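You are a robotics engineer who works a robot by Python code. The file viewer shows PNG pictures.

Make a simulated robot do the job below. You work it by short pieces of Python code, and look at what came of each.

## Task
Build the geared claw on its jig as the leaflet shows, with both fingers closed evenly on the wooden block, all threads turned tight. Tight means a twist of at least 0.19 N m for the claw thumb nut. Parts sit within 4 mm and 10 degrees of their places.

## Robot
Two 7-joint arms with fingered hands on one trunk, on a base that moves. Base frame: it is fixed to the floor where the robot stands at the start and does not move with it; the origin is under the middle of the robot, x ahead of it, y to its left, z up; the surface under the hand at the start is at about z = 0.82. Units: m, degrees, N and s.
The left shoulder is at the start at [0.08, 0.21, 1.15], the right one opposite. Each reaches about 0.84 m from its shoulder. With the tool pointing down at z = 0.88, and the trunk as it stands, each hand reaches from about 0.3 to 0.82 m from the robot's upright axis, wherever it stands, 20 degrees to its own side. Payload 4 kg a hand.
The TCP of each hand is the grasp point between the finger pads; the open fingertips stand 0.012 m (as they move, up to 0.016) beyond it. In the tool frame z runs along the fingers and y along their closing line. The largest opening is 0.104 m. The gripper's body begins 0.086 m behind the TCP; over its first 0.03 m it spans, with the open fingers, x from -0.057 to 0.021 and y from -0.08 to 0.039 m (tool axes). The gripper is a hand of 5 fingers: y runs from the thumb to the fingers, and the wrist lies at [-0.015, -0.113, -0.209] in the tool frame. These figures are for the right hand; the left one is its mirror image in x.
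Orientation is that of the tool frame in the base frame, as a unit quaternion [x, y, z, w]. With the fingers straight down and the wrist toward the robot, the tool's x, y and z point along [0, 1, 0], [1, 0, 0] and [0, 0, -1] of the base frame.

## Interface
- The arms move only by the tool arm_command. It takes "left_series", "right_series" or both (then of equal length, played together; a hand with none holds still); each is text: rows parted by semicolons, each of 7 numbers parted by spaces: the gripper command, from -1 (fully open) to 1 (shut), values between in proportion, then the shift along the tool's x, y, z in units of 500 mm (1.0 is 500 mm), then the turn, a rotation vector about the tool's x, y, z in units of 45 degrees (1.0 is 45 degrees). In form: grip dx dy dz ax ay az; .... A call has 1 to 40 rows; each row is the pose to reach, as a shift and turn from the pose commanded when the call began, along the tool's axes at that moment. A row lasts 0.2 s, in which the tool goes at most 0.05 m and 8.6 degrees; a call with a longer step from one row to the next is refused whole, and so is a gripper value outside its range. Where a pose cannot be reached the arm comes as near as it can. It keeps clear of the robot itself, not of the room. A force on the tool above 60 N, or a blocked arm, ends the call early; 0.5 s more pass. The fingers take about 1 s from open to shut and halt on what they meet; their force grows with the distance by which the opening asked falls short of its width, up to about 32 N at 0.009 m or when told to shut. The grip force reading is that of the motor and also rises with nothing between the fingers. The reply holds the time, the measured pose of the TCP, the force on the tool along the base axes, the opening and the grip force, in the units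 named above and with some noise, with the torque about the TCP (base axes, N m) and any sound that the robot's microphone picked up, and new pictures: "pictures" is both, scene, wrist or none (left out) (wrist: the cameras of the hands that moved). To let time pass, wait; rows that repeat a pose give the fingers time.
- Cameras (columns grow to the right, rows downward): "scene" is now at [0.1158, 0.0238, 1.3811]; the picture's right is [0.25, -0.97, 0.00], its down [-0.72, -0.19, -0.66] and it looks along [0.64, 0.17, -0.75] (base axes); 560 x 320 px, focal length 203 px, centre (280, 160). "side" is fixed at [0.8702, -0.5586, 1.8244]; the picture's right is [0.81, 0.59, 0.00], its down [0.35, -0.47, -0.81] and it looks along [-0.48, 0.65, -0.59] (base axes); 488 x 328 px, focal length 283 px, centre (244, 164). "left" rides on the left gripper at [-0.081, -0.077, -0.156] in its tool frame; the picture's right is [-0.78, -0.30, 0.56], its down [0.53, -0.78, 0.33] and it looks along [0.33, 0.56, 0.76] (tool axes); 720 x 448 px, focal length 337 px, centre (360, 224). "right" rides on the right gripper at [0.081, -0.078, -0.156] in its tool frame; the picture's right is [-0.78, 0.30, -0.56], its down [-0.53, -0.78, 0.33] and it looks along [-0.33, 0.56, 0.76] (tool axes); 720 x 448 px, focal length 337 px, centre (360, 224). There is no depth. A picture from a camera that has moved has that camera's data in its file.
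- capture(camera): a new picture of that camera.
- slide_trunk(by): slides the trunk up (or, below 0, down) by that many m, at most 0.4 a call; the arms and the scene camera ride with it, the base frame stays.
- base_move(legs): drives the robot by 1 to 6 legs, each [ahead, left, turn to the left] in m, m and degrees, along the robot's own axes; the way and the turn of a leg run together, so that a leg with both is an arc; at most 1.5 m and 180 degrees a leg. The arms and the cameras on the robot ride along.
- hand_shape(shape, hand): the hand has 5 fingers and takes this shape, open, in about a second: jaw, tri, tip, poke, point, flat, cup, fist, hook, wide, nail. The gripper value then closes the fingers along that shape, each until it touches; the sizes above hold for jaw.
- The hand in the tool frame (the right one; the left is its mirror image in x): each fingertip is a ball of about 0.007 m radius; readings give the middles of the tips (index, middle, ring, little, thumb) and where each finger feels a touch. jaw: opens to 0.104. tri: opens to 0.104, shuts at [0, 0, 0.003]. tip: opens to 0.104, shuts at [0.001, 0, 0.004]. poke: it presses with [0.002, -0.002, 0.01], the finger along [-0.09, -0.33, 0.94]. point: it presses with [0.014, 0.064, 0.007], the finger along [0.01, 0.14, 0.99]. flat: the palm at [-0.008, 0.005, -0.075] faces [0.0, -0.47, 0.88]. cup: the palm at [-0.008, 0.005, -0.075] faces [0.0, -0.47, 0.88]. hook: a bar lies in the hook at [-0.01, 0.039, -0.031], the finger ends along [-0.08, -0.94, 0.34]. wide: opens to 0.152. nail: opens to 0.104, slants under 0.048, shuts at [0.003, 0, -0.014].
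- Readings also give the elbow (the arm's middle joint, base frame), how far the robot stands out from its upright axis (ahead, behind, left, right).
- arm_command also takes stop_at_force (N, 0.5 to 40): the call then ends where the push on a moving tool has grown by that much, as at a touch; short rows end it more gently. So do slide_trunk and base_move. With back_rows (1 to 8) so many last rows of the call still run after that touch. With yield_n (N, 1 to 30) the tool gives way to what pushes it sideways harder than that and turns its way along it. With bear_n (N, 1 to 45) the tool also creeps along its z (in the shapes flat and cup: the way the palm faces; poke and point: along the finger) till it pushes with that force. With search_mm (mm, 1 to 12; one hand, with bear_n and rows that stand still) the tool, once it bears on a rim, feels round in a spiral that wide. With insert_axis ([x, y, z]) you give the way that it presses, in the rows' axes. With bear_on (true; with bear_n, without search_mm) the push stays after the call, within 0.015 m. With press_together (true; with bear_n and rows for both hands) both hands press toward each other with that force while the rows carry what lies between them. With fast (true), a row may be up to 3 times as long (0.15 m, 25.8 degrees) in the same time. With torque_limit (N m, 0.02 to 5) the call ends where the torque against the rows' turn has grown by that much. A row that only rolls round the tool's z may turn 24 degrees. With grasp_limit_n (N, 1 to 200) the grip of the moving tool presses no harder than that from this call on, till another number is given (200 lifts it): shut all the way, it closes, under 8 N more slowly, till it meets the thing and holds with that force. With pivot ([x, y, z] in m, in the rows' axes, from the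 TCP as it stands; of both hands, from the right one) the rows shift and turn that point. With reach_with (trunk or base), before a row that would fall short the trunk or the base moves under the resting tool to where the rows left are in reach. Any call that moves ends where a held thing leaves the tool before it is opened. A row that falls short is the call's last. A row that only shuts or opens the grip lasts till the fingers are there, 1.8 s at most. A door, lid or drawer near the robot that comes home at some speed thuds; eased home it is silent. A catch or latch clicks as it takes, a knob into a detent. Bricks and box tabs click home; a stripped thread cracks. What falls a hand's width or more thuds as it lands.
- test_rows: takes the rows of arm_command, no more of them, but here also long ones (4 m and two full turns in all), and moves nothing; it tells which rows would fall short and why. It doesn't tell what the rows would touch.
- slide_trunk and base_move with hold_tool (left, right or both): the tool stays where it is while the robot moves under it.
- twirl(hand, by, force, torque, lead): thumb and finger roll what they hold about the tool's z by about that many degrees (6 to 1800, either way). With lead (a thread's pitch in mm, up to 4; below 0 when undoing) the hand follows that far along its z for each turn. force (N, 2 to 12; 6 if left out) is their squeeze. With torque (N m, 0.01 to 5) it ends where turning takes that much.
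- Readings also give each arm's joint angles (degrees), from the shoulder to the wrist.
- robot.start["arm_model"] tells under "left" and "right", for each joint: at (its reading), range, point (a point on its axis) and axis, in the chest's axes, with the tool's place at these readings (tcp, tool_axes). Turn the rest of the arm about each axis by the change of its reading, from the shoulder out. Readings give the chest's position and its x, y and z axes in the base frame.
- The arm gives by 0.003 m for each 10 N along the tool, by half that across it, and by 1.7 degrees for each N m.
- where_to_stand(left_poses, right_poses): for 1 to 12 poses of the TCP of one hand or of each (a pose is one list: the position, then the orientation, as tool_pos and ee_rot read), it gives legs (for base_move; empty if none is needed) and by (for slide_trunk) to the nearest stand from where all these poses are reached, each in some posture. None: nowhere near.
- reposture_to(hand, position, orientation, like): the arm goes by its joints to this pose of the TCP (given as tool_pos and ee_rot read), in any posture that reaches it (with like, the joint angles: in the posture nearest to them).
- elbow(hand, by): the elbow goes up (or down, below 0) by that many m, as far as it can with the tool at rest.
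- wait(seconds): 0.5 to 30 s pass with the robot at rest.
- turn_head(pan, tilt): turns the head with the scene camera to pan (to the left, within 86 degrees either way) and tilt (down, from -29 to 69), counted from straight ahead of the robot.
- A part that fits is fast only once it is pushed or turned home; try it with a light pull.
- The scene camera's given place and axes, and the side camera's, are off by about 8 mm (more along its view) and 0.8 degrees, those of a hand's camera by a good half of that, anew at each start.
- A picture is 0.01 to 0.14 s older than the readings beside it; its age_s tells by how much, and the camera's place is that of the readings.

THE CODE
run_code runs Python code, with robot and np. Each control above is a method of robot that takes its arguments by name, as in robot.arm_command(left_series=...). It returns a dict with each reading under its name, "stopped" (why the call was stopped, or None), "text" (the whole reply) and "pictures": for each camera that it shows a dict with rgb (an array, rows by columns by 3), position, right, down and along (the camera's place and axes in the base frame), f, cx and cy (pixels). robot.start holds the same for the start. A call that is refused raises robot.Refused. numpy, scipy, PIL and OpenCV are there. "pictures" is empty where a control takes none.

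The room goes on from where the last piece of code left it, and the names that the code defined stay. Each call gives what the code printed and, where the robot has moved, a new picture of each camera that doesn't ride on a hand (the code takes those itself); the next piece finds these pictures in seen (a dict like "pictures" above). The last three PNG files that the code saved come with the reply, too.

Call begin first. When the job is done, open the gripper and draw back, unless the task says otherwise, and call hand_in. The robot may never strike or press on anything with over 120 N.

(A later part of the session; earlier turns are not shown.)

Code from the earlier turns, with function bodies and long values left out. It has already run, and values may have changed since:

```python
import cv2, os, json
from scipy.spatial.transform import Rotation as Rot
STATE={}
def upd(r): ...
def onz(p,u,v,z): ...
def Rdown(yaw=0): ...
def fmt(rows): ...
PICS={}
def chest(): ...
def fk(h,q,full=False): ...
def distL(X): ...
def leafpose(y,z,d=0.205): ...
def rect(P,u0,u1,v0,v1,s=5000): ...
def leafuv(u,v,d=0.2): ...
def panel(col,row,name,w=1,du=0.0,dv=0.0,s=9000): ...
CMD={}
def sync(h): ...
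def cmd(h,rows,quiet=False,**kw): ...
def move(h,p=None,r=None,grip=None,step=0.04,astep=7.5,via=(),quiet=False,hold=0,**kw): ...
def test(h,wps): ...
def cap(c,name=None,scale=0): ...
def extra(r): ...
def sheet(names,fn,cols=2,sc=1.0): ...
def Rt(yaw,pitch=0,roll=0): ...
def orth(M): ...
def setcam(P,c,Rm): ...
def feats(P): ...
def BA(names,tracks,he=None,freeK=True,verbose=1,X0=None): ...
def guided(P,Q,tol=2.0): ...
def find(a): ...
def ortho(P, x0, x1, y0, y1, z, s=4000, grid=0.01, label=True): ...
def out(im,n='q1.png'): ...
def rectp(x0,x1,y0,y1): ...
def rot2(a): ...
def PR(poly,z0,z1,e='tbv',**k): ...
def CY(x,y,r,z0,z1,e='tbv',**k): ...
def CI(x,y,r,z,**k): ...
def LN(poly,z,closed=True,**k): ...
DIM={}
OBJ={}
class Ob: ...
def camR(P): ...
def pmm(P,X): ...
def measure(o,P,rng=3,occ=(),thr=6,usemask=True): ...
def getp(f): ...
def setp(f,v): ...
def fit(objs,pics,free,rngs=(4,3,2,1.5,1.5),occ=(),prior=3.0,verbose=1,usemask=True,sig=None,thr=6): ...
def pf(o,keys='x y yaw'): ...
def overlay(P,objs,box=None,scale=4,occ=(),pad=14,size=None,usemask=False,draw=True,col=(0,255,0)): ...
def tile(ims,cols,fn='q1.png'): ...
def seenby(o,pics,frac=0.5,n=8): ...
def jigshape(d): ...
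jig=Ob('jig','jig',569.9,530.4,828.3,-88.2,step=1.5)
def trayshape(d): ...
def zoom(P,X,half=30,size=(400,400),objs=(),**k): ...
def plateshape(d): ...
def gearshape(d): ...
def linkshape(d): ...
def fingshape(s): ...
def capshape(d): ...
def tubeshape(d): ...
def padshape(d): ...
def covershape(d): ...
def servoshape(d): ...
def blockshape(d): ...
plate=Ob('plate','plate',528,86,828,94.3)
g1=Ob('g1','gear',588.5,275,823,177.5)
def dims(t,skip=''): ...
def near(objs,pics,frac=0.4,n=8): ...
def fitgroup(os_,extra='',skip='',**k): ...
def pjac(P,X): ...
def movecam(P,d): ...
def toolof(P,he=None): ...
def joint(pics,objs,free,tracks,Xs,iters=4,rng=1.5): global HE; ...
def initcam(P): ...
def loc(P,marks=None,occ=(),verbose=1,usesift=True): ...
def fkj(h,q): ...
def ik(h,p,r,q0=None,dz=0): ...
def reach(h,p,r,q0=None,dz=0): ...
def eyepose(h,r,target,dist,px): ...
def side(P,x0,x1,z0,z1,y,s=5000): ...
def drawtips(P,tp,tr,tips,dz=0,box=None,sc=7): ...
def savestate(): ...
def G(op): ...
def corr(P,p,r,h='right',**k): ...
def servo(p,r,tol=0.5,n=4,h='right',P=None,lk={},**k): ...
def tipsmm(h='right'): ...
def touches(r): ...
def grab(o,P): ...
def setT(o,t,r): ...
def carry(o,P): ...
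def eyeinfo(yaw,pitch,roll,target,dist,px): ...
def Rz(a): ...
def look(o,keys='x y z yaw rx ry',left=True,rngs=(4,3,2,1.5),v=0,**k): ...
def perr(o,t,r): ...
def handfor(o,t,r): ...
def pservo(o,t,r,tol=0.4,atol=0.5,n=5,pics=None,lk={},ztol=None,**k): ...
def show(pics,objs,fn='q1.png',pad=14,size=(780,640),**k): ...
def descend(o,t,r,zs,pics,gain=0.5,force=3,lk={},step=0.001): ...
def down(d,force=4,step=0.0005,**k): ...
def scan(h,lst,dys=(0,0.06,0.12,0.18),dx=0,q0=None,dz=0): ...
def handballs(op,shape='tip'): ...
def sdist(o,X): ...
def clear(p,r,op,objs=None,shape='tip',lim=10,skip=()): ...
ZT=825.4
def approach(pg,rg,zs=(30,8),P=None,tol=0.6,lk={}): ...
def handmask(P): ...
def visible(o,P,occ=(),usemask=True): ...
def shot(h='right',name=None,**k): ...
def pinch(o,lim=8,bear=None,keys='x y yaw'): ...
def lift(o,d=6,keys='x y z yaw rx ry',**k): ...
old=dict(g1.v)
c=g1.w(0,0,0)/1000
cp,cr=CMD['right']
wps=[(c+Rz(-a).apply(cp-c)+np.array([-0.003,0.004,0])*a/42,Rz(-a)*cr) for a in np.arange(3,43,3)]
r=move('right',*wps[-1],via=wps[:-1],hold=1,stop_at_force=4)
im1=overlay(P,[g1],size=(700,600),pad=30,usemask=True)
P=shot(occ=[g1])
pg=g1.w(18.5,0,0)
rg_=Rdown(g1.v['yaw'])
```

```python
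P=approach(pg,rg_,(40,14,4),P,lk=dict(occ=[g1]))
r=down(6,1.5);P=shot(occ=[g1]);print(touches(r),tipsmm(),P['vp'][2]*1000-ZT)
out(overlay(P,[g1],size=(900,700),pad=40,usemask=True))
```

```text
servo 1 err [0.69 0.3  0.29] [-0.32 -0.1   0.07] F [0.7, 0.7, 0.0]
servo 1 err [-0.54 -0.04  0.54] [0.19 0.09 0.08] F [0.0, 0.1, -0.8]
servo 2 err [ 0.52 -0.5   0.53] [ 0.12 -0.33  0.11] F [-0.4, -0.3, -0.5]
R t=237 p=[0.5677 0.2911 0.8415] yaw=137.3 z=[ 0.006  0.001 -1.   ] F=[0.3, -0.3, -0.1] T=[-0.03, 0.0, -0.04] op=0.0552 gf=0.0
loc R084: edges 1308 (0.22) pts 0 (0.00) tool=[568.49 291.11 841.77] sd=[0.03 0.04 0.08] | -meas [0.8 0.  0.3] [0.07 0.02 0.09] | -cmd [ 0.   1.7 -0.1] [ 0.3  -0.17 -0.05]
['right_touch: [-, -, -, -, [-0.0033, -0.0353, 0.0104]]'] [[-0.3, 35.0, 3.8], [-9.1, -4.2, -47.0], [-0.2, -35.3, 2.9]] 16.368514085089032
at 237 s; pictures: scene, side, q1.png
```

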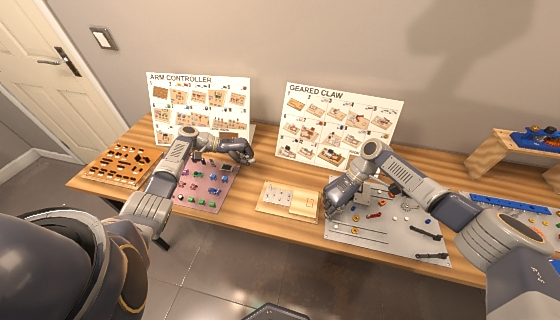

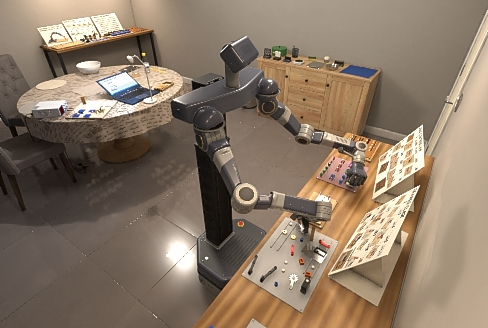

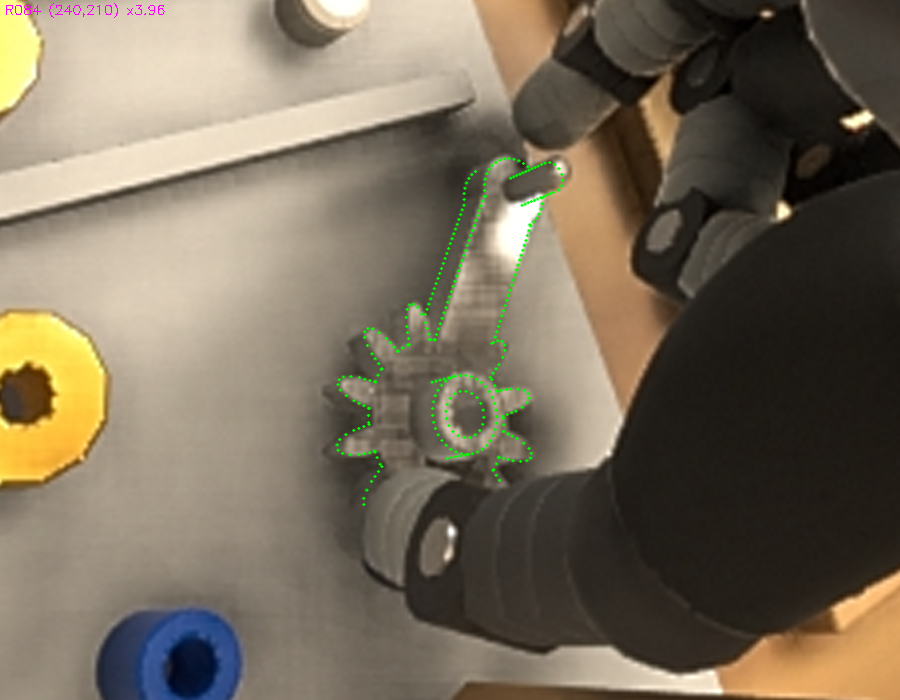

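```python
P=pinch(g1,5)
P=lift(g1,7)
```

```text
R t=238 p=[0.5676 0.2912 0.8417] yaw=137.3 z=[ 0.006  0.001 -1.   ] F=[0.1, 0.3, 1.9] T=[-0.04, -0.02, 0.0] op=0.0473 gf=5.1
[[0.1, 29.7, 4.4], [-8.9, -3.7, -52.0], [0.6, -32.1, 3.0]] ['right_touch: [[-0.0001, 0.0257, 0.0053], -, -, -, [-0.0032, -0.0328, 0.0112]]']
loc R085: edges 1309 (0.21) pts 0 (0.00) tool=[568.41 291.19 841.93] sd=[0.03 0.04 0.08] | -meas [ 0.8 -0.   0.2] [0.05 0.   0.09] | -cmd [-0.1  1.8  0.1] [ 0.28 -0.19 -0.04]
n=285 med=0.23 | g1.x=581.40(0.06) g1.y=281.21(0.07) g1.yaw=139.21(0.16)
in hand [ -1.37 -16.26  16.39] x-axis angle 88.16 tilt [-0.3  -0.21]
R t=240 p=[0.5679 0.2906 0.8482] yaw=137.3 z=[ 0.006  0.001 -1.   ] F=[-0.4, 0.5, -0.2] T=[0.03, -0.01, 0.0] op=0.0473 gf=5.1
[[0.1, 29.7, 4.4], [-8.2, -3.3, -57.1], [0.6, -32.1, 3.0]] ['right_touch: [[0.0005, 0.0257, 0.0046], -, -, -, [-0.0031, -0.0338, 0.0104]]']
loc R086: edges 1356 (0.21) pts 0 (0.00) tool=[568.1  291.01 848.99] sd=[0.03 0.04 0.08] | -meas [0.2 0.4 0.8] [0.08 0.04 0.1 ] | -cmd [-0.4  1.6  0.2] [ 0.31 -0.16 -0.03]
n=315 med=0.22 | g1.x=581.09(0.09) g1.y=280.40(0.38) g1.z=832.88(0.52) g1.yaw=138.54(0.21) g1.rx=0.67(0.42) g1.ry=-0.72(0.55)
in hand [ -0.91 -16.69  16.16] x-axis angle 88.85 tilt [ 0.68 -0.08]
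at 240 s; pictures: scene, side, q1.png
```

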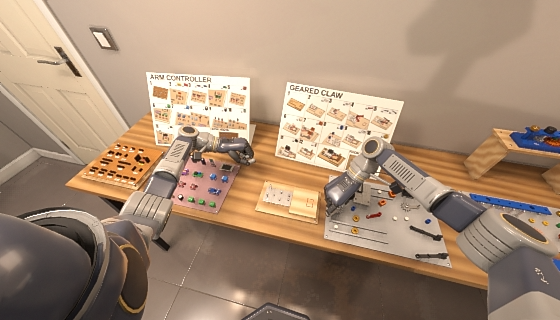

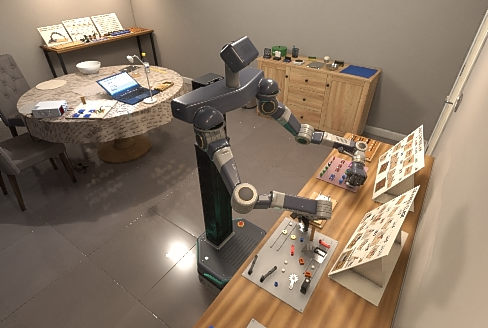

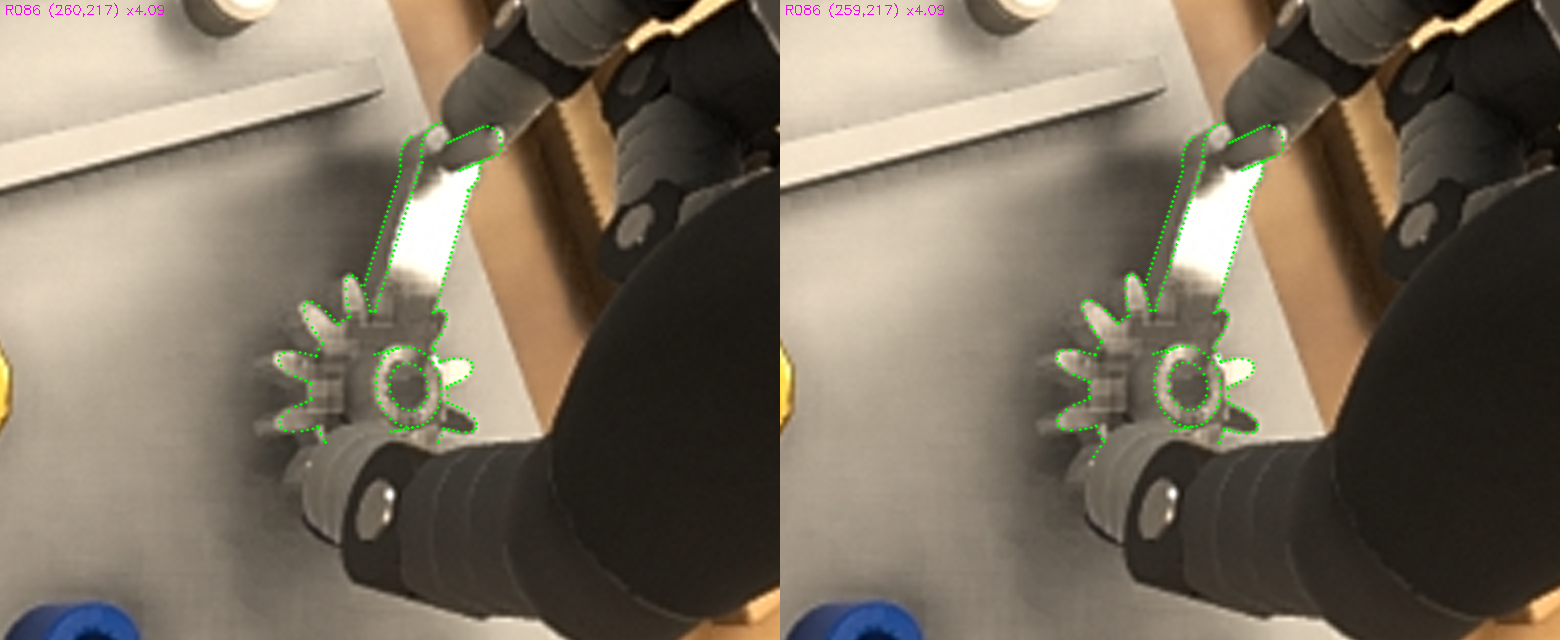

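```python
r=down(9,1.5);
move('right',grip=G(55),hold=2)
g1.v.update(z=825.6,rx=0,ry=0)
P=shot(occ=[g1]);fit([g1],[P],pf(g1))
pg=g1.w(19,0,0);pg[2]=ZT+17.7;rg_=Rdown(g1.v['yaw'])
move('right',CMD['right'][0]+[0,0,0.0015],hold=1,quiet=True)
P=servo(pg,rg_,tol=0.4,n=4,lk=dict(occ=[g1]),step=0.002)
P=pinch(g1,5)
P=lift(g1,7)
```

```text
R t=243 p=[0.5686 0.2919 0.842 ] yaw=137.3 z=[ 0.006  0.001 -1.   ] F=[1.1, 0.3, -0.2] T=[-0.01, 0.01, 0.02] op=0.0473 gf=5.2 STOP: stopped in row 15 (right hand): the force on the tool changed by as much as was asked; the commanded pose now lies on the row's line, as far along as the tool got
R t=245 p=[0.5686 0.2919 0.8422] yaw=137.3 z=[ 0.006  0.001 -1.   ] F=[-0.3, 0.3, 0.6] T=[-0.05, -0.02, 0.01] op=0.0542 gf=0.0
loc R087: edges 1323 (0.21) pts 0 (0.00) tool=[569.98 291.33 842.38] sd=[0.03 0.04 0.08] | -meas [ 1.4 -0.6  0.2] [0.08 0.04 0.1 ] | -cmd [ 1.4 -0.6  0.4] [0.08 0.04 0.1 ]
n=313 med=0.25 | g1.x=583.35(0.05) g1.y=280.65(0.07) g1.yaw=138.51(0.15)
servo 3 err [0.09 0.43 0.15] [-0.08 -0.03 -0.  ] F [-0.1, 0.5, 0.3]
R t=249 p=[0.5681 0.2929 0.8418] yaw=138.3 z=[ 0.002 -0.004 -1.   ] F=[0.9, -0.1, 0.3] T=[0.0, 0.0, -0.01] op=0.0462 gf=4.8
[[-0.2, 29.6, 3.6], [-9.2, -3.9, -54.9], [-0.7, -31.9, 3.3]] ['right_touch: [[0.0005, 0.0244, 0.0038], -, -, -, [-0.0017, -0.0352, 0.0114]]']
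loc R093: edges 1332 (0.22) pts 0 (0.00) tool=[569.82 293.25 842.78] sd=[0.03 0.04 0.08] | -meas [1.7 0.4 1. ] [0.12 0.05 0.17] | -cmd [ 1.3 -2.1 -0.4] [-0.28  0.24 -0.  ]
n=291 med=0.22 | g1.x=582.64(0.05) g1.y=281.10(0.06) g1.yaw=140.30(0.15)
in hand [  0.59 -17.63  17.21] x-axis angle 88.18 tilt [ 0.04 -0.1 ]
R t=251 p=[0.5691 0.2935 0.8504] yaw=138.3 z=[ 0.002 -0.004 -1.   ] F=[0.3, -0.4, -0.4] T=[-0.03, 0.06, 0.03] op=0.0462 gf=5.2
[[-0.2, 29.6, 3.6], [-9.1, -3.1, -56.8], [-0.7, -31.9, 3.3]] ['right_touch: [[0.0005, 0.0242, 0.0047], -, -, -, [-0.0017, -0.0345, 0.011]]']
loc R094: edges 1373 (0.22) pts 0 (0.00) tool=[569.9  293.62 850.42] sd=[0.03 0.05 0.08] | -meas [0.8 0.1 0. ] [0.14 0.05 0.17] | -cmd [ 1.4 -1.7  0.3] [-0.26  0.25 -0.01]
n=312 med=0.25 | g1.x=582.61(0.09) g1.y=281.08(0.38) g1.z=833.76(0.53) g1.yaw=140.13(0.21) g1.rx=-0.14(0.42) g1.ry=0.21(0.55)
in hand [  0.96 -17.81  16.68] x-axis angle 88.35 tilt [-0.23 -0.14]
at 251 s; pictures: scene, side, q1.png
```

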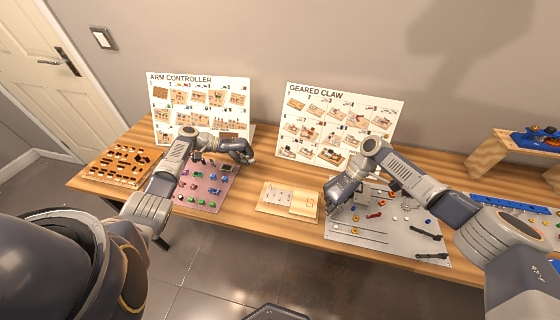

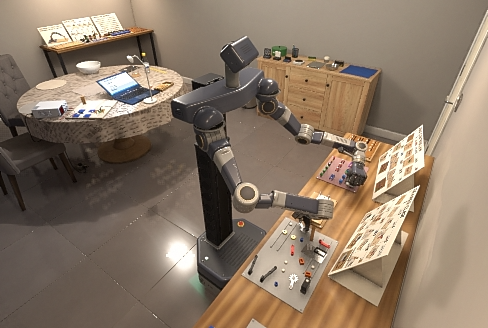

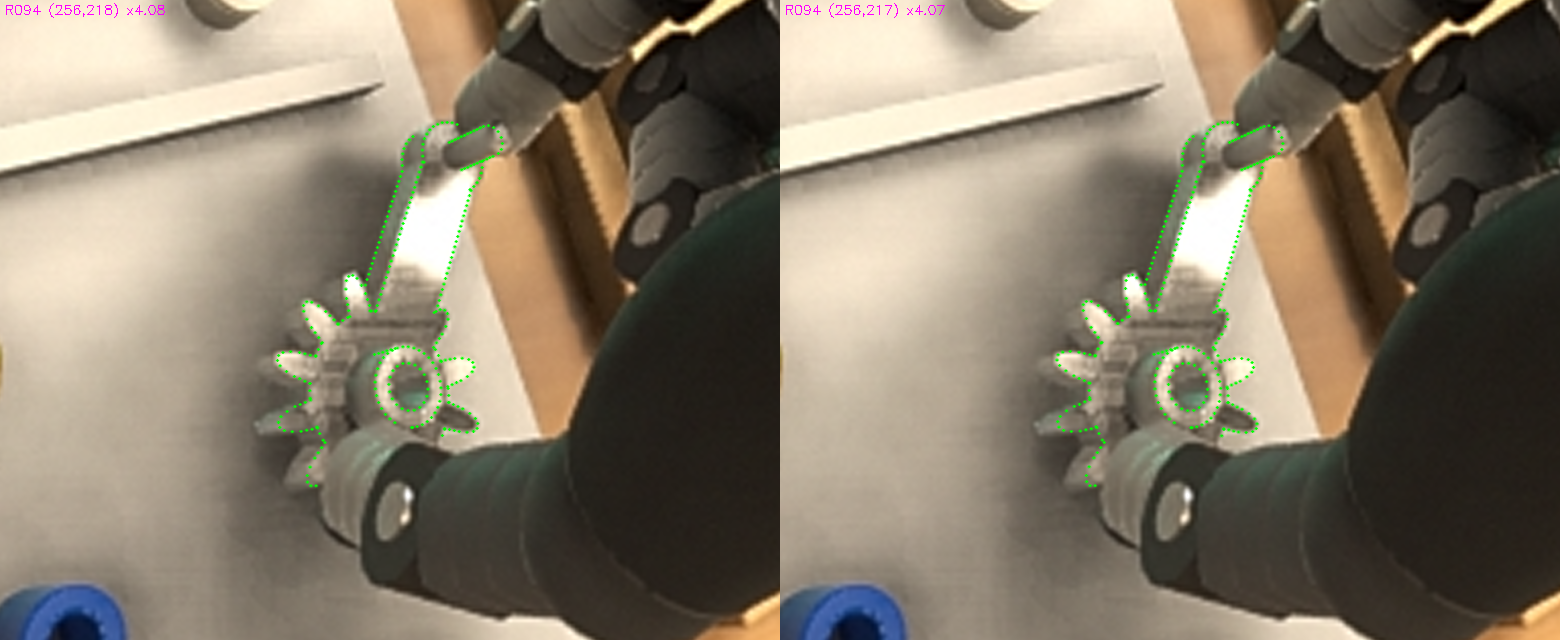

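```python
def post(X,Y,z=0): return plate.w(X,Y,DIM['plate']['t']+z)
tg=post(48,-15);rg1=Rz(138)
hp_,hr_=handfor(g1,tg+[0,0,20],rg1);print(hp_);clear(hp_-[0,0,20],hr_,52,skip=[g1])
print(test('right',[((0.565,0.3,0.895),None),(hp_/1000+[0,0,0.02],hr_),(hp_/1000-[0,0,0.02],hr_)]))
move('right',(0.563,0.305,0.892),step=0.01,quiet=True)
r=move('right',(hp_[0]/1000,hp_[1]/1000,0.892),hr_,step=0.012,hold=1);print(touches(r))
pics=look(g1,v=1);print(g1.held[0]);show(pics,[g1],pad=40,usemask=True)
```

```text
[544.2282 495.2924 878.1375]
clear [544.2 495.3 858.1] op 52 | jig:thumb 9.4, plate:thumb 5.6
every row is in reach
right fingertips at the last pose, as now bent (base frame): [[0.522, 0.513, 0.853], [0.551, 0.498, 0.914], [0.564, 0.508, 0.921], [0.573, 0.516, 0.927], [0.567, 0.471, 0.854]]
R t=252 p=[0.5669 0.2958 0.8679] yaw=138.3 z=[ 0.002 -0.004 -1.   ] F=[-0.3, -0.5, 0.7] T=[0.01, -0.01, -0.01] op=0.0215 gf=0.0 STOP: stopped in row 4 (right hand): the held thing left the tool; the commanded pose is now the measured one
R t=256 p=[0.5418 0.4968 0.8922] yaw=136.5 z=[ 0.01   0.002 -1.   ] F=[-0.1, -0.3, -0.1] T=[0.01, -0.03, 0.0] op=0.0000 gf=5.2
[]
loc R095: edges 979 (0.23) pts 0 (0.00) tool=[543.25 497.16 892.11] sd=[0.08 0.07 0.12] | -meas [ 1.4  0.4 -0.1] [ 0.02  0.09 -0.09] | -cmd [-1.   1.9  0.1] [ 0.07 -0.22  0.08]
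loc L096: edges 1150 (0.19) pts 111 (0.48) tool=[655.95 615.59 885.82] sd=[0.07 0.12 0.15] | -meas [-0.3 -0.1  1.2] [-0.09  0.06 -0.01] | -cmd [ 1.7 -0.5 -1.8] [ 0.17 -0.08  0.05]
n=157 med=0.56 | g1.x=557.13(0.15) g1.y=486.71(0.19) g1.z=876.49(0.12) g1.yaw=137.96(0.35) g1.rx=10.95(0.72) g1.ry=-6.46(0.64)
[ -1.88   -17.1915  15.714 ]
at 256 s; pictures: scene, side, q1.png
```

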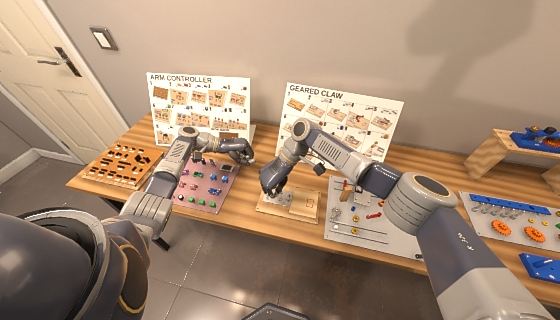

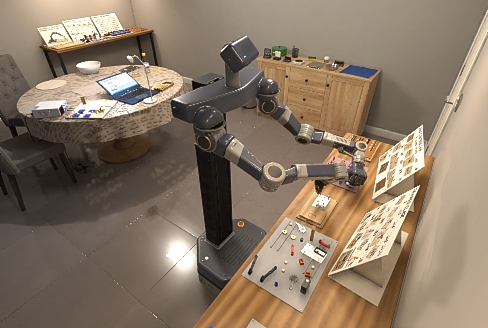

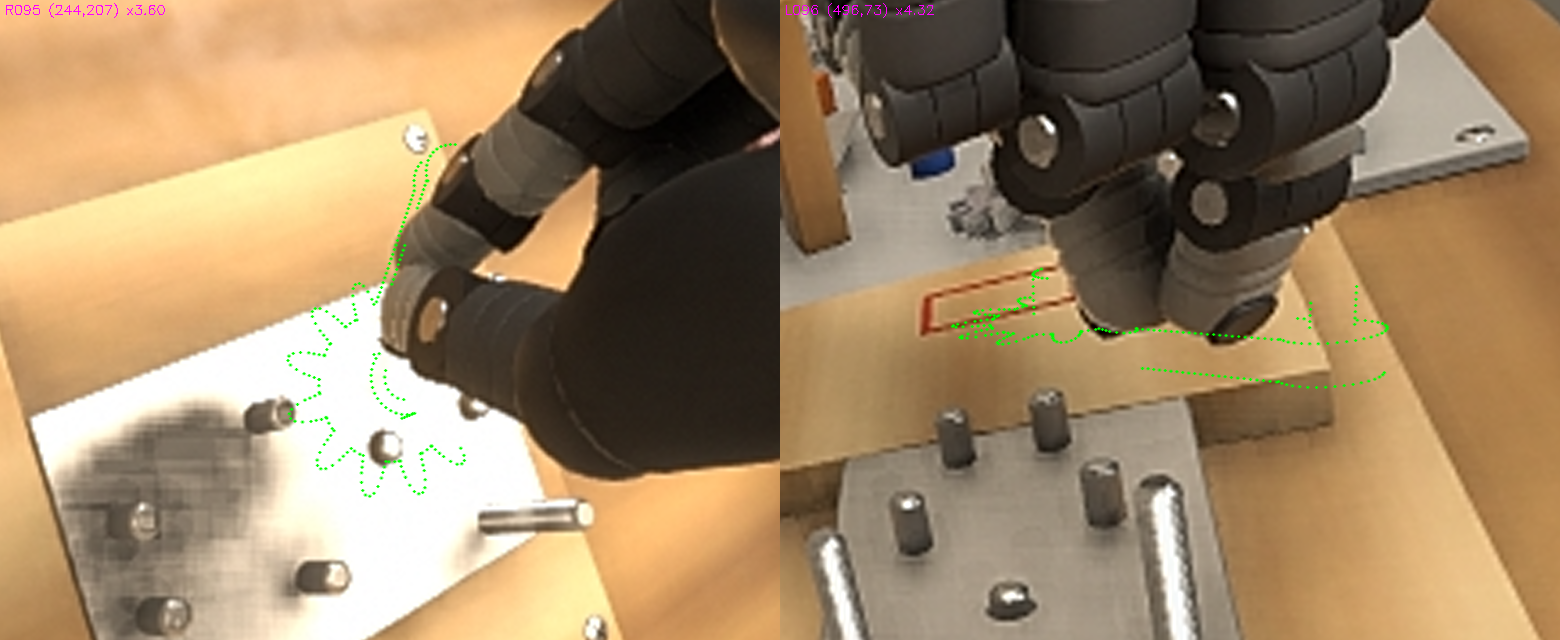

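```python
_cmd0=cmd
def cmd(h,rows,quiet=False,**kw):
    r=_cmd0(h,rows,quiet,**kw)
    for l in r['text'].split('\n'):
        if 'sound' in l or 'heard' in l or 'microphone' in l: print('SOUND',l)
    if r.get('stopped') and 'left the tool' in r['stopped']: raise RuntimeError('lost the part')
    return r
move('right',(0.56,0.31,0.925),Rdown(138),grip=G(40),hold=1,via=[((0.55,0.45,0.925),None)])
g1.v.update(x=582,y=281,z=825.6,yaw=140,rx=0,ry=0)
P=shot();out(overlay(P,[g1],size=(1000,800),pad=70,usemask=True))
```

```text
R t=258 p=[0.5554 0.3093 0.9219] yaw=138.1 z=[ 0.003  0.008 -1.   ] F=[0.0, 0.2, 0.6] T=[0.05, -0.03, -0.01] op=0.0385 gf=0.1
loc R097: edges 1567 (0.16) pts 0 (0.00) tool=[557.16 309.06 923.17] sd=[0.09 0.08 0.09] | -meas [ 1.8 -0.2  1.3] [0.02 0.06 0.09] | -cmd [-2.8 -0.9 -1.8] [ 0.48 -0.11  0.15]
at 258 s; pictures: scene, side, q1.png
```

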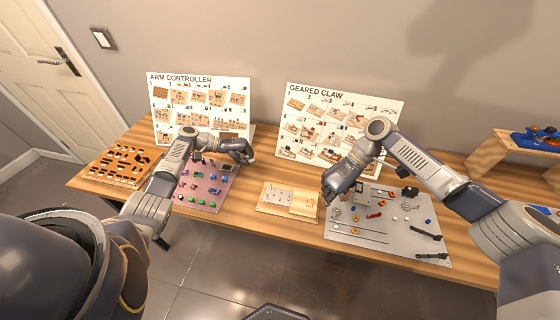

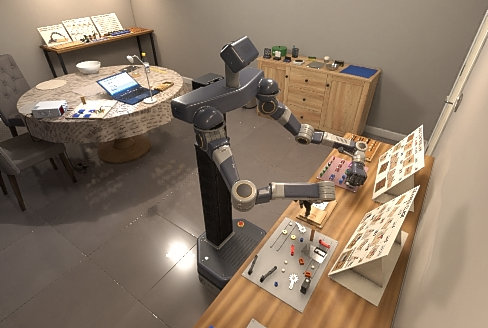

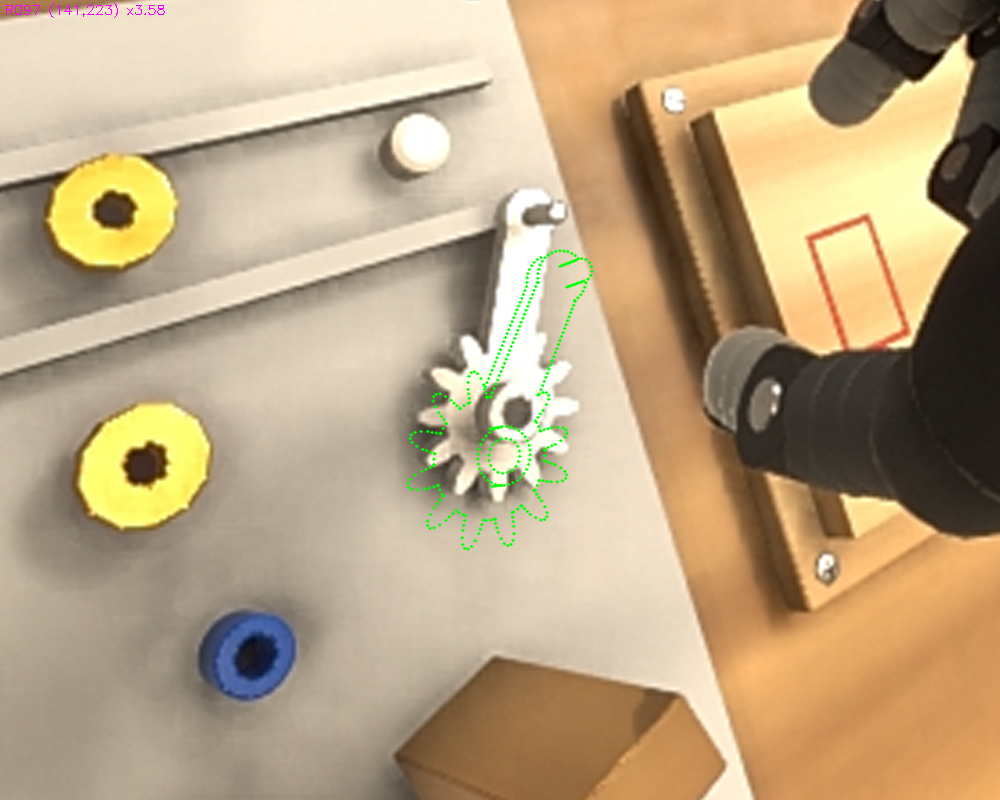

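```python
def px2(P,u,v,z): return onz(P,u,v,z/1000)*1000
h=px2(P,141+517/3.58,223+411/3.58,838.6);e=px2(P,141+529/3.58,223+213/3.58,834);print(h,e,np.linalg.norm((e-h)[:2]))
g1.v.update(x=h[0],y=h[1],yaw=np.degrees(np.arctan2(*(e-h)[[1,0]])))
upd(robot.hand_shape(shape='nail',hand='right'))
move('right',(0.59,0.27,0.925),Rdown(70),grip=G(20),hold=2);print(tipsmm())
P2=shot()
fit([g1],[P,P2],pf(g1,'x y z yaw rx ry'),rngs=(8,6,4,3,2,1.5),prior=6)
show([P,P2],[g1],pad=30,usemask=True)
```

```text
[574.8384 286.3466 838.6   ] [536.1122 302.3689 834.    ] 41.90983059470642
R t=261 p=[0.5891 0.2699 0.9267] yaw=70.0 z=[ 0.003  0.004 -1.   ] F=[-0.3, 0.4, 0.9] T=[-0.01, -0.03, 0.0] op=0.0186 gf=0.1
[[2.9, 17.3, -13.1], [-7.9, -3.8, -47.7], [1.9, -18.3, -14.4]]
loc R098: edges 2635 (0.19) pts 238 (0.21) tool=[588.43 269.72 926.05] sd=[0.03 0.05 0.08] | -meas [-0.7 -0.2 -0.7] [ 0.11 -0.03 -0.03] | -cmd [-1.6 -0.3  1. ] [ 0.31 -0.19 -0.07]
n=766 med=0.14 | g1.x=573.22(0.07) g1.y=284.63(0.10) g1.z=828.01(0.20) g1.yaw=157.42(0.15) g1.rx=-0.05(0.41) g1.ry=6.80(0.38)
at 261 s; pictures: scene, side, q1.png
```

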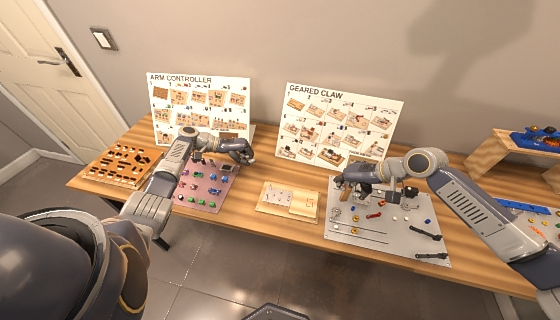

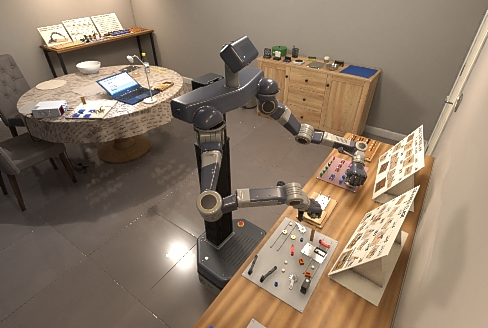

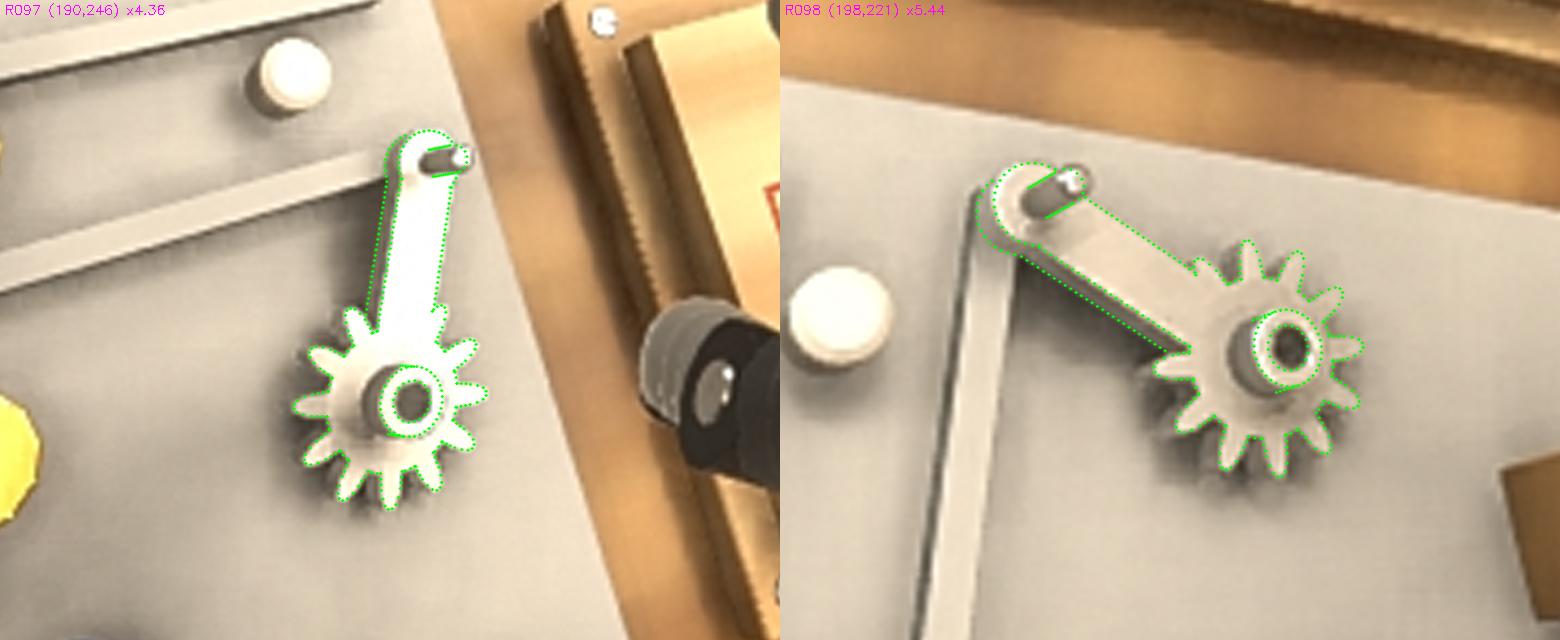

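```python
_hb0=handballs
def handballs(op,shape='tip'):
    if shape!='nail': return _hb0(op,shape if shape in('tip','tri') else 'tip')
    B,nm=_hb0(op,'tip');keep=[i for i,n in enumerate(nm) if n not in('index','thumb')];B=list(B[keep]);nm=[nm[i] for i in keep]
    u=(op-12.2)/45.5;v=max(u,0)**2;I=lambda a,b:np.array([a[0]*(1-u)+b[0]*u,a[1]*(1-v)+b[1]*v,a[2]]);x0=3.3*(1-u)
    for name,x1,pts in(('index',10,[I((13,-14,7.2),(36.5,-6.5)),I((31,-14.5,7),(51,-15)),I((49.5,-34.5,8),(58.5,-40)),np.array((34,-80,10))]),('thumb',5,[I((-14,-14.7,7.8),(-37,-6.8)),I((-35.5,-20,9),(-54,-22)),I((-47,-53,10),(-49,-58)),np.array((-28,-92,16))])):
        for a,b in zip(pts[:-1],pts[1:]):
            for s in np.linspace(0,1,6):
                p=a*(1-s)+b*s;B.append(np.r_[x0+(x1-x0)*np.clip((-p[1]-14)/66,0,1),p]);nm.append(name)
    return np.array(B),nm
def orot(o): return Rot.from_matrix(o.T()[1])
def grasp_pose(o,loc_,rel,tcp_off):
    """tool y = part X turned by rel; the tool point tcp_off comes to loc_ of the part"""
    r=orot(o)*Rdown(rel);return o.w(*loc_)-r.apply(tcp_off),r
NOFF=[3.0,0,-6.3]
pg,rg_=grasp_pose(g1,(0,0,6),-97,NOFF);clear(pg,rg_,20,shape='nail')
old=dict(g1.v)
for th,rel in((-100,-97),(-90,-107),(-80,-117)):
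    setT(g1,post(48,-15),Rz(plate.v['yaw']+th));p_,r_=grasp_pose(g1,(0,0,6),rel,NOFF);clear(p_,r_,11,shape='nail');clear(p_,r_,17,shape='nail')
g1.v.update(old)
```

```text
clear [575.8 283.1 827.4] op 20 | tray:index 8.0, g1:index 0.9, block:little -9.6
clear [559.4 481.5 841.2] op 11 | jig:index 7.4, plate:index 2.9, g1:index -0.3
clear [559.4 481.5 841.2] op 17 | jig:index 7.2, plate:index 5.9, g1:index 0.8
clear [559.4 481.5 841.2] op 11 | jig:index 7.4, plate:index 2.9, g1:index -0.3
clear [559.4 481.5 841.2] op 17 | jig:index 7.2, plate:index 5.9, g1:index 0.5
clear [559.4 481.5 841.2] op 11 | jig:index 7.4, plate:index 2.9, g1:index -0.3
clear [559.4 481.5 841.2] op 17 | jig:index 7.2, plate:index 5.9, g1:index 0.5
at 261 s; pictures: none, as the robot has not moved
```

```python
def minclear(p,r,op,shape,objs):
    B,nm=handballs(op,shape);X=np.array(p)+r.apply(B[:,:3]);best=(99,'')
    for o in objs:
        if np.linalg.norm(o.T()[0][:2]-p[:2])>260: continue
        d=sdist(o,X)-B[:,3];i=d.argmin()
        if d[i]<best[0]: best=(round(d[i],1),o.name+':'+nm[i])
    return best
def yawof(r): m=r.as_matrix();return np.degrees(np.arctan2(m[1,1],m[0,1]))
others=[o for o in OBJ.values() if o is not g1]
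for rel in range(-170,180,15):
    p_,r_=grasp_pose(g1,(0,0,6),rel,NOFF);s='rel %4d pick yaw %4.0f %s |'%(rel,yawof(r_),minclear(p_,r_,20,'nail',others))
    old=dict(g1.v)
    for th in(-42,-70,-100):
        setT(g1,post(48,-15),Rz(plate.v['yaw']+th));p_,r_=grasp_pose(g1,(0,0,6),rel,NOFF);s+=' th%d yaw %4.0f %.1f;'%(th,yawof(r_),minclear(p_,r_,11,'nail',[jig,plate])[0])
    g1.v.update(old);print(s)
```

```text
rel -170 pick yaw  -13 (np.float64(-9.4), 'block:index') | th-42 yaw   59 2.9; th-70 yaw   31 2.9; th-100 yaw    1 -3.5;
rel -155 pick yaw    2 (np.float64(-4.3), 'block:middle') | th-42 yaw   74 2.9; th-70 yaw   46 -0.2; th-100 yaw   16 -0.4;
rel -140 pick yaw   18 (np.float64(-7.5), 'block:ring') | th-42 yaw   89 -3.5; th-70 yaw   61 2.9; th-100 yaw   31 2.9;
rel -125 pick yaw   33 (np.float64(-13.2), 'block:little') | th-42 yaw  104 -6.2; th-70 yaw   76 2.9; th-100 yaw   46 -0.2;
rel -110 pick yaw   48 (np.float64(-12.1), 'block:little') | th-42 yaw  119 0.4; th-70 yaw   91 -5.0; th-100 yaw   61 2.9;
rel  -95 pick yaw   63 (np.float64(-8.3), 'block:little') | th-42 yaw  134 0.2; th-70 yaw  106 -4.8; th-100 yaw   76 2.9;
rel  -80 pick yaw   78 (np.float64(-10.0), 'block:little') | th-42 yaw  149 -1.8; th-70 yaw  121 0.4; th-100 yaw   91 -5.0;
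rel  -65 pick yaw   92 (np.float64(-5.1), 'block:little') | th-42 yaw  164 1.2; th-70 yaw  136 -0.5; th-100 yaw  106 -4.8;
rel  -50 pick yaw  107 (np.float64(6.4), 'block:little') | th-42 yaw  179 -1.4; th-70 yaw  151 -1.6; th-100 yaw  121 0.4;
rel  -35 pick yaw  122 (np.float64(7.6), 's1:thumb') | th-42 yaw -166 -0.4; th-70 yaw  166 0.6; th-100 yaw  136 -0.5;
rel  -20 pick yaw  137 (np.float64(1.7), 'block:thumb') | th-42 yaw -151 2.8; th-70 yaw -179 -1.5; th-100 yaw  151 -1.6;
rel   -5 pick yaw  152 (np.float64(-8.4), 'block:thumb') | th-42 yaw -136 2.8; th-70 yaw -164 0.0; th-100 yaw  166 0.6;
rel   10 pick yaw  167 (np.float64(-12.8), 'block:thumb') | th-42 yaw -121 2.8; th-70 yaw -149 2.8; th-100 yaw -179 -1.5;
rel   25 pick yaw -178 (np.float64(-3.6), 'block:thumb') | th-42 yaw -106 2.8; th-70 yaw -134 2.8; th-100 yaw -164 0.0;
rel   40 pick yaw -162 (np.float64(5.4), 'block:thumb') | th-42 yaw  -91 -1.8; th-70 yaw -119 2.8; th-100 yaw -149 2.8;
rel   55 pick yaw -147 (np.float64(7.4), 'tray:thumb') | th-42 yaw  -76 -6.6; th-70 yaw -104 2.8; th-100 yaw -134 2.8;
rel   70 pick yaw -132 (np.float64(7.8), 'tray:thumb') | th-42 yaw  -61 -0.3; th-70 yaw  -89 -3.0; th-100 yaw -119 2.8;
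rel   85 pick yaw -117 (np.float64(8.2), 'tray:thumb') | th-42 yaw  -46 -0.4; th-70 yaw  -74 -6.1; th-100 yaw -104 2.8;
rel  100 pick yaw -102 (np.float64(8.7), 'tray:thumb') | th-42 yaw  -31 2.9; th-70 yaw  -59 -0.4; th-100 yaw  -89 -3.0;
rel  115 pick yaw  -88 (np.float64(9.1), 'tray:index') | th-42 yaw  -16 -0.3; th-70 yaw  -44 0.1; th-100 yaw  -74 -6.1;
rel  130 pick yaw  -73 (np.float64(7.2), 's1:index') | th-42 yaw   -1 -3.5; th-70 yaw  -29 2.9; th-100 yaw  -59 -0.4;
rel  145 pick yaw  -58 (np.float64(6.1), 'block:index') | th-42 yaw   14 -1.2; th-70 yaw  -14 -1.1; th-100 yaw  -44 0.1;
rel  160 pick yaw  -43 (np.float64(-1.4), 'block:index') | th-42 yaw   29 2.9; th-70 yaw    1 -3.5; th-100 yaw  -29 2.9;
rel  175 pick yaw  -28 (np.float64(-9.1), 'block:index') | th-42 yaw   44 -0.0; th-70 yaw   16 -0.4; th-100 yaw  -14 -1.1;
at 261 s; pictures: none, as the robot has not moved
```

```python
pg,rg_=grasp_pose(g1,(0,0,6),100,NOFF)
wps=[((0.575,0.285,0.93),Rdown(y)) for y in(0,-50,-102)]+[(pg/1000,rg_)]
print(test('right',wps))
q=STATE['right_joint angles']
for p,r_ in wps:
    a=ik('right',p,r_,q);q=a[0];print(a)
print(ik('right',pg/1000,rg_,[-30,60,60,70,-70,-80,60]))
```

```text
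every row is in reach
right fingertips at the last pose, as now bent (base frame): [[0.57, 0.268, 0.841], [0.568, 0.291, 0.876], [0.553, 0.298, 0.886], [0.543, 0.301, 0.892], [0.576, 0.303, 0.841]]
(array([ 35.5,  67.5, -94.5, 105.6,  32. , -79.7,  72.7]), np.float64(1.3171438858608268e-07), np.float64(0.0), np.float64(35.28522766939433), array([ 0.3767, -0.0179,  1.1215]))
(array([  11.9,   87.7, -107.6,   90.2,   59.1,  -96.7,  131.2]), np.float64(3.0444275799748e-07), np.float64(0.0), np.float64(18.345579282186407), array([0.4526, 0.0778, 1.2287]))
(array([  -1.8,   92.5, -116.6,   62.6,   94.3, -103.4,  163.1]), np.float64(5.136264014818382e-07), np.float64(0.0), np.float64(8.910154012623138), array([0.4635, 0.15  , 1.2567]))
(array([  -6.3,   74.5, -109.9,   44.6,   82.2, -102.8,  154. ]), np.float64(5.172113283895042e-07), np.float64(0.0), np.float64(12.210304930616232), array([0.4552, 0.1718, 1.1613]))
(array([ -53. ,   65.1,   87.1,   44.6, -104.5,  -93.7,  109.7]), np.float64(2.0744337612556483e-07), np.float64(0.0), np.float64(21.31431608773792), array([0.3137, 0.3893, 1.1081]))
at 261 s; pictures: scene, side
```

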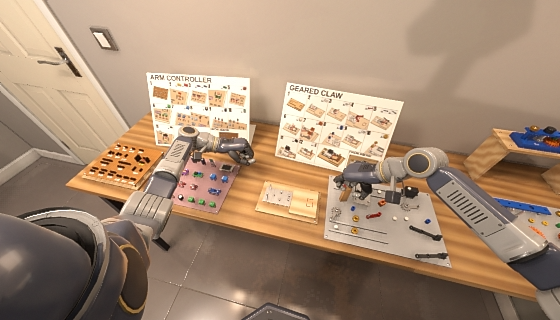

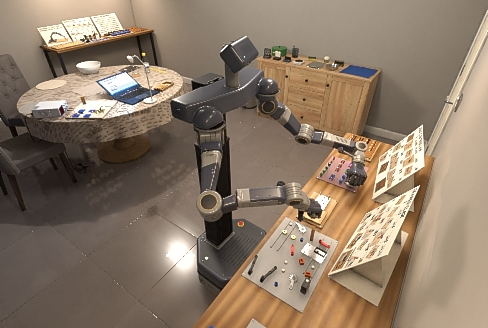

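```python
r=move('right',(0.575,0.285,0.92),Rdown(-102),via=[((0.575,0.285,0.925),Rdown(0))],hold=1);print(STATE['right_joint angles'])
P3=shot(occ=[g1]);fit([g1],[PICS['R097'],P2,P3],pf(g1,'x y z yaw rx ry'),rngs=(2,1.5,1.5))
pg,rg_=grasp_pose(g1,(0,0,6),100,NOFF)
P=approach(pg,rg_,(40,14,3),P3,lk=dict(occ=[g1]))
r=down(6,1.5);P=shot(occ=[g1]);print(touches(r),tipsmm(),P['vp']*1000-pg)
out(overlay(P,[g1],size=(900,700),pad=40,usemask=True))
```

```text
R t=267 p=[0.5728 0.2851 0.9185] yaw=-101.7 z=[ 0.002 -0.    -1.   ] F=[0.6, -0.6, -0.4] T=[0.0, -0.01, 0.0] op=0.0186 gf=0.0
[2.6, 78.9, -95.6, 63.9, 71.4, -115.5, 162.3]
loc R099: edges 4191 (0.21) pts 36 (0.51) tool=[574.04 285.85 918.12] sd=[0.05 0.04 0.08] | -meas [ 1.2  0.7 -0.4] [-0.03  0.   -0.04] | -cmd [-1.   0.8 -1.9] [-0.04 -0.11  0.26]
n=1044 med=0.15 | g1.x=573.30(0.06) g1.y=284.71(0.06) g1.z=827.76(0.08) g1.yaw=157.40(0.11) g1.rx=-0.01(0.35) g1.ry=6.70(0.31)
servo 1 err [-0.76 -0.18  0.26] [ 0.13 -0.08  0.05] F [0.1, 0.4, -0.2]
servo 2 err [-0.64  1.26 -0.81] [0.02 0.01 0.01] F [-0.3, 0.3, 0.1]
servo 2 err [ 0.39 -0.2  -0.31] [0.02 0.03 0.01] F [-0.1, 0.1, -0.4]
R t=277 p=[0.5701 0.2843 0.8277] yaw=-102.5 z=[-0.114  0.001 -0.993] F=[0.6, 0.9, -0.2] T=[0.01, -0.02, -0.02] op=0.0186 gf=0.1 STOP: stopped in row 9 (right hand): the force on the tool changed by as much as was asked; the commanded pose now lies on the row's line, as far along as the tool got
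loc R106: edges 2369 (0.27) pts 0 (0.00) tool=[570.79 285.39 828.35] sd=[0.02 0.03 0.07] | -meas [0.7 1.1 0.7] [-0.02  0.15 -0.05] | -cmd [0.7 1.1 0.7] [-0.02  0.15 -0.05]
[] [[2.9, 17.3, -13.1], [-7.9, -3.8, -47.7], [1.9, -18.3, -14.4]] [0.4294 0.0255 0.5489]
at 277 s; pictures: scene, side, q1.png
```

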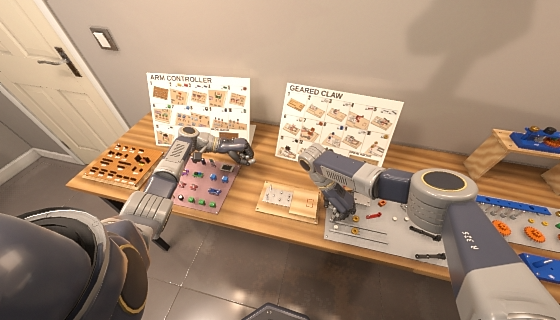

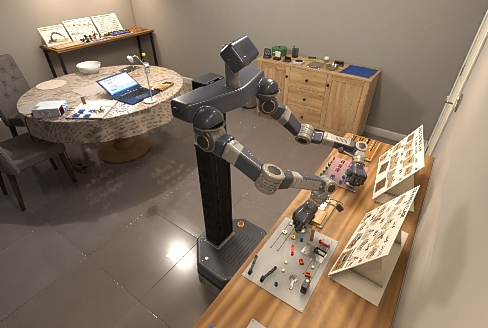

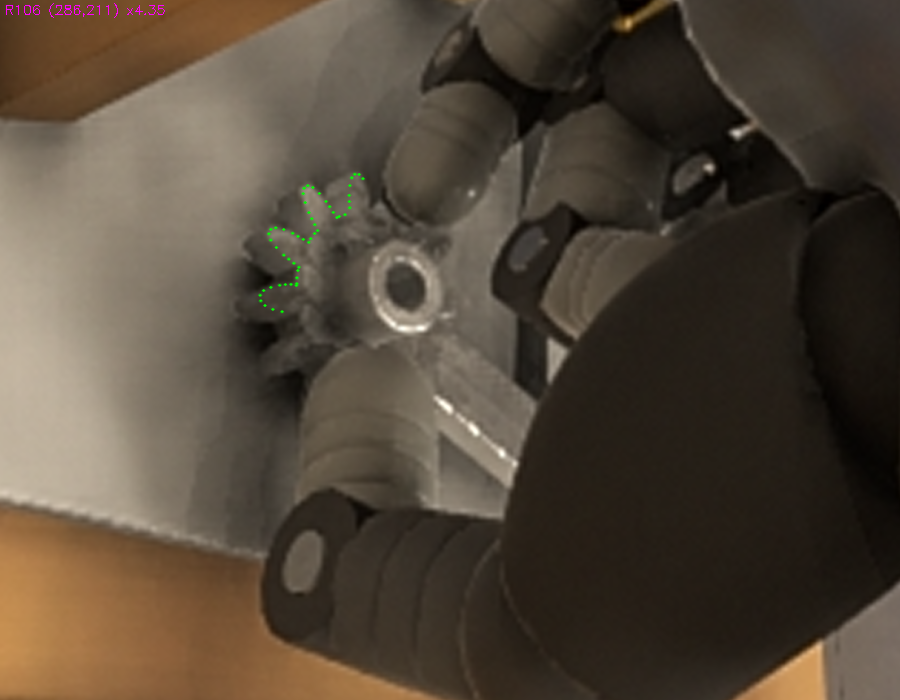

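```python
def handmask(P):
    m=np.ones((448,720),np.uint8)
    if P['cam']=='right': poly=[(440,160),(500,155),(720,285),(720,448),(535,448),(490,350),(440,390),(405,390),(400,330),(415,280),(440,250)]
    elif P.get('shape')=='fist': poly=[(0,255),(60,255),(235,142),(290,148),(400,205),(402,265),(365,322),(262,325),(235,390),(180,448),(0,448)]
    else: poly=[(720-x,y) for x,y in[(378,150),(500,155),(720,285),(720,448),(535,448),(490,350),(440,400),(335,410),(335,310),(378,240)]]
    cv2.fillPoly(m,[np.array(poly,np.int32)],0);return m
r=down(0.8,2,hold=1)
P=pinch(g1,5)
P=lift(g1,6)
```

```text
R t=278 p=[0.5705 0.284  0.8274] yaw=-102.5 z=[-0.114  0.001 -0.993] F=[-0.4, 0.3, 0.1] T=[-0.01, -0.02, 0.0] op=0.0213 gf=0.1 STOP: stopped in row 3 (right hand): the force on the tool changed by as much as was asked; the commanded pose now lies on the row's line, as far along as the tool got
R t=280 p=[0.5704 0.284  0.8274] yaw=-102.5 z=[-0.114  0.001 -0.993] F=[0.4, -0.7, -0.2] T=[0.0, 0.0, 0.0] op=0.0072 gf=4.9
[[4.1, 9.5, -14.1], [-7.3, -4.8, -52.9], [2.5, -12.1, -15.4]] ['right_touch: [[0.0031, 0.0043, -0.0136], -, -, -, [0.0041, -0.0076, -0.0155]]']
loc R107: edges 2561 (0.27) pts 0 (0.00) tool=[571.06 285.19 828.17] sd=[0.02 0.03 0.06] | -meas [0.7 1.2 0.8] [-0.02  0.13 -0.05] | -cmd [0.6 1.2 0.8] [-0.02  0.13 -0.05]
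n=122 med=0.46 | g1.x=573.78(0.12) g1.y=284.30(0.10) g1.yaw=155.86(0.30)
in hand [2.88 0.27 0.09] x-axis angle -168.45 tilt [-0.01 -0.02]
R t=280 p=[0.5696 0.2856 0.8335] yaw=-102.5 z=[-0.114  0.001 -0.993] F=[-0.1, 0.2, -0.4] T=[0.02, 0.03, -0.01] op=0.0070 gf=5.1
[[4.1, 9.5, -14.1], [-7.1, -3.2, -57.0], [2.5, -12.1, -15.4]] ['right_touch: [[0.003, 0.0038, -0.013], -, -, -, [0.0039, -0.007, -0.015]]']
loc R108: edges 2634 (0.26) pts 0 (0.00) tool=[570.39 286.41 833.39] sd=[0.02 0.03 0.06] | -meas [ 0.8  0.8 -0.1] [-0.02  0.1  -0.07] | -cmd [-0.1  2.4 -0. ] [-0.02  0.1  -0.07]
n=108 med=0.36 | g1.x=573.68(0.62) g1.y=285.46(0.37) g1.z=833.02(0.63) g1.yaw=154.42(1.02) g1.rx=-0.07(1.41) g1.ry=4.18(1.32)
in hand [ 3.44  0.21 -0.02] x-axis angle -167.01 tilt [-2.45  0.46]
at 281 s; pictures: scene, side, q1.png
```

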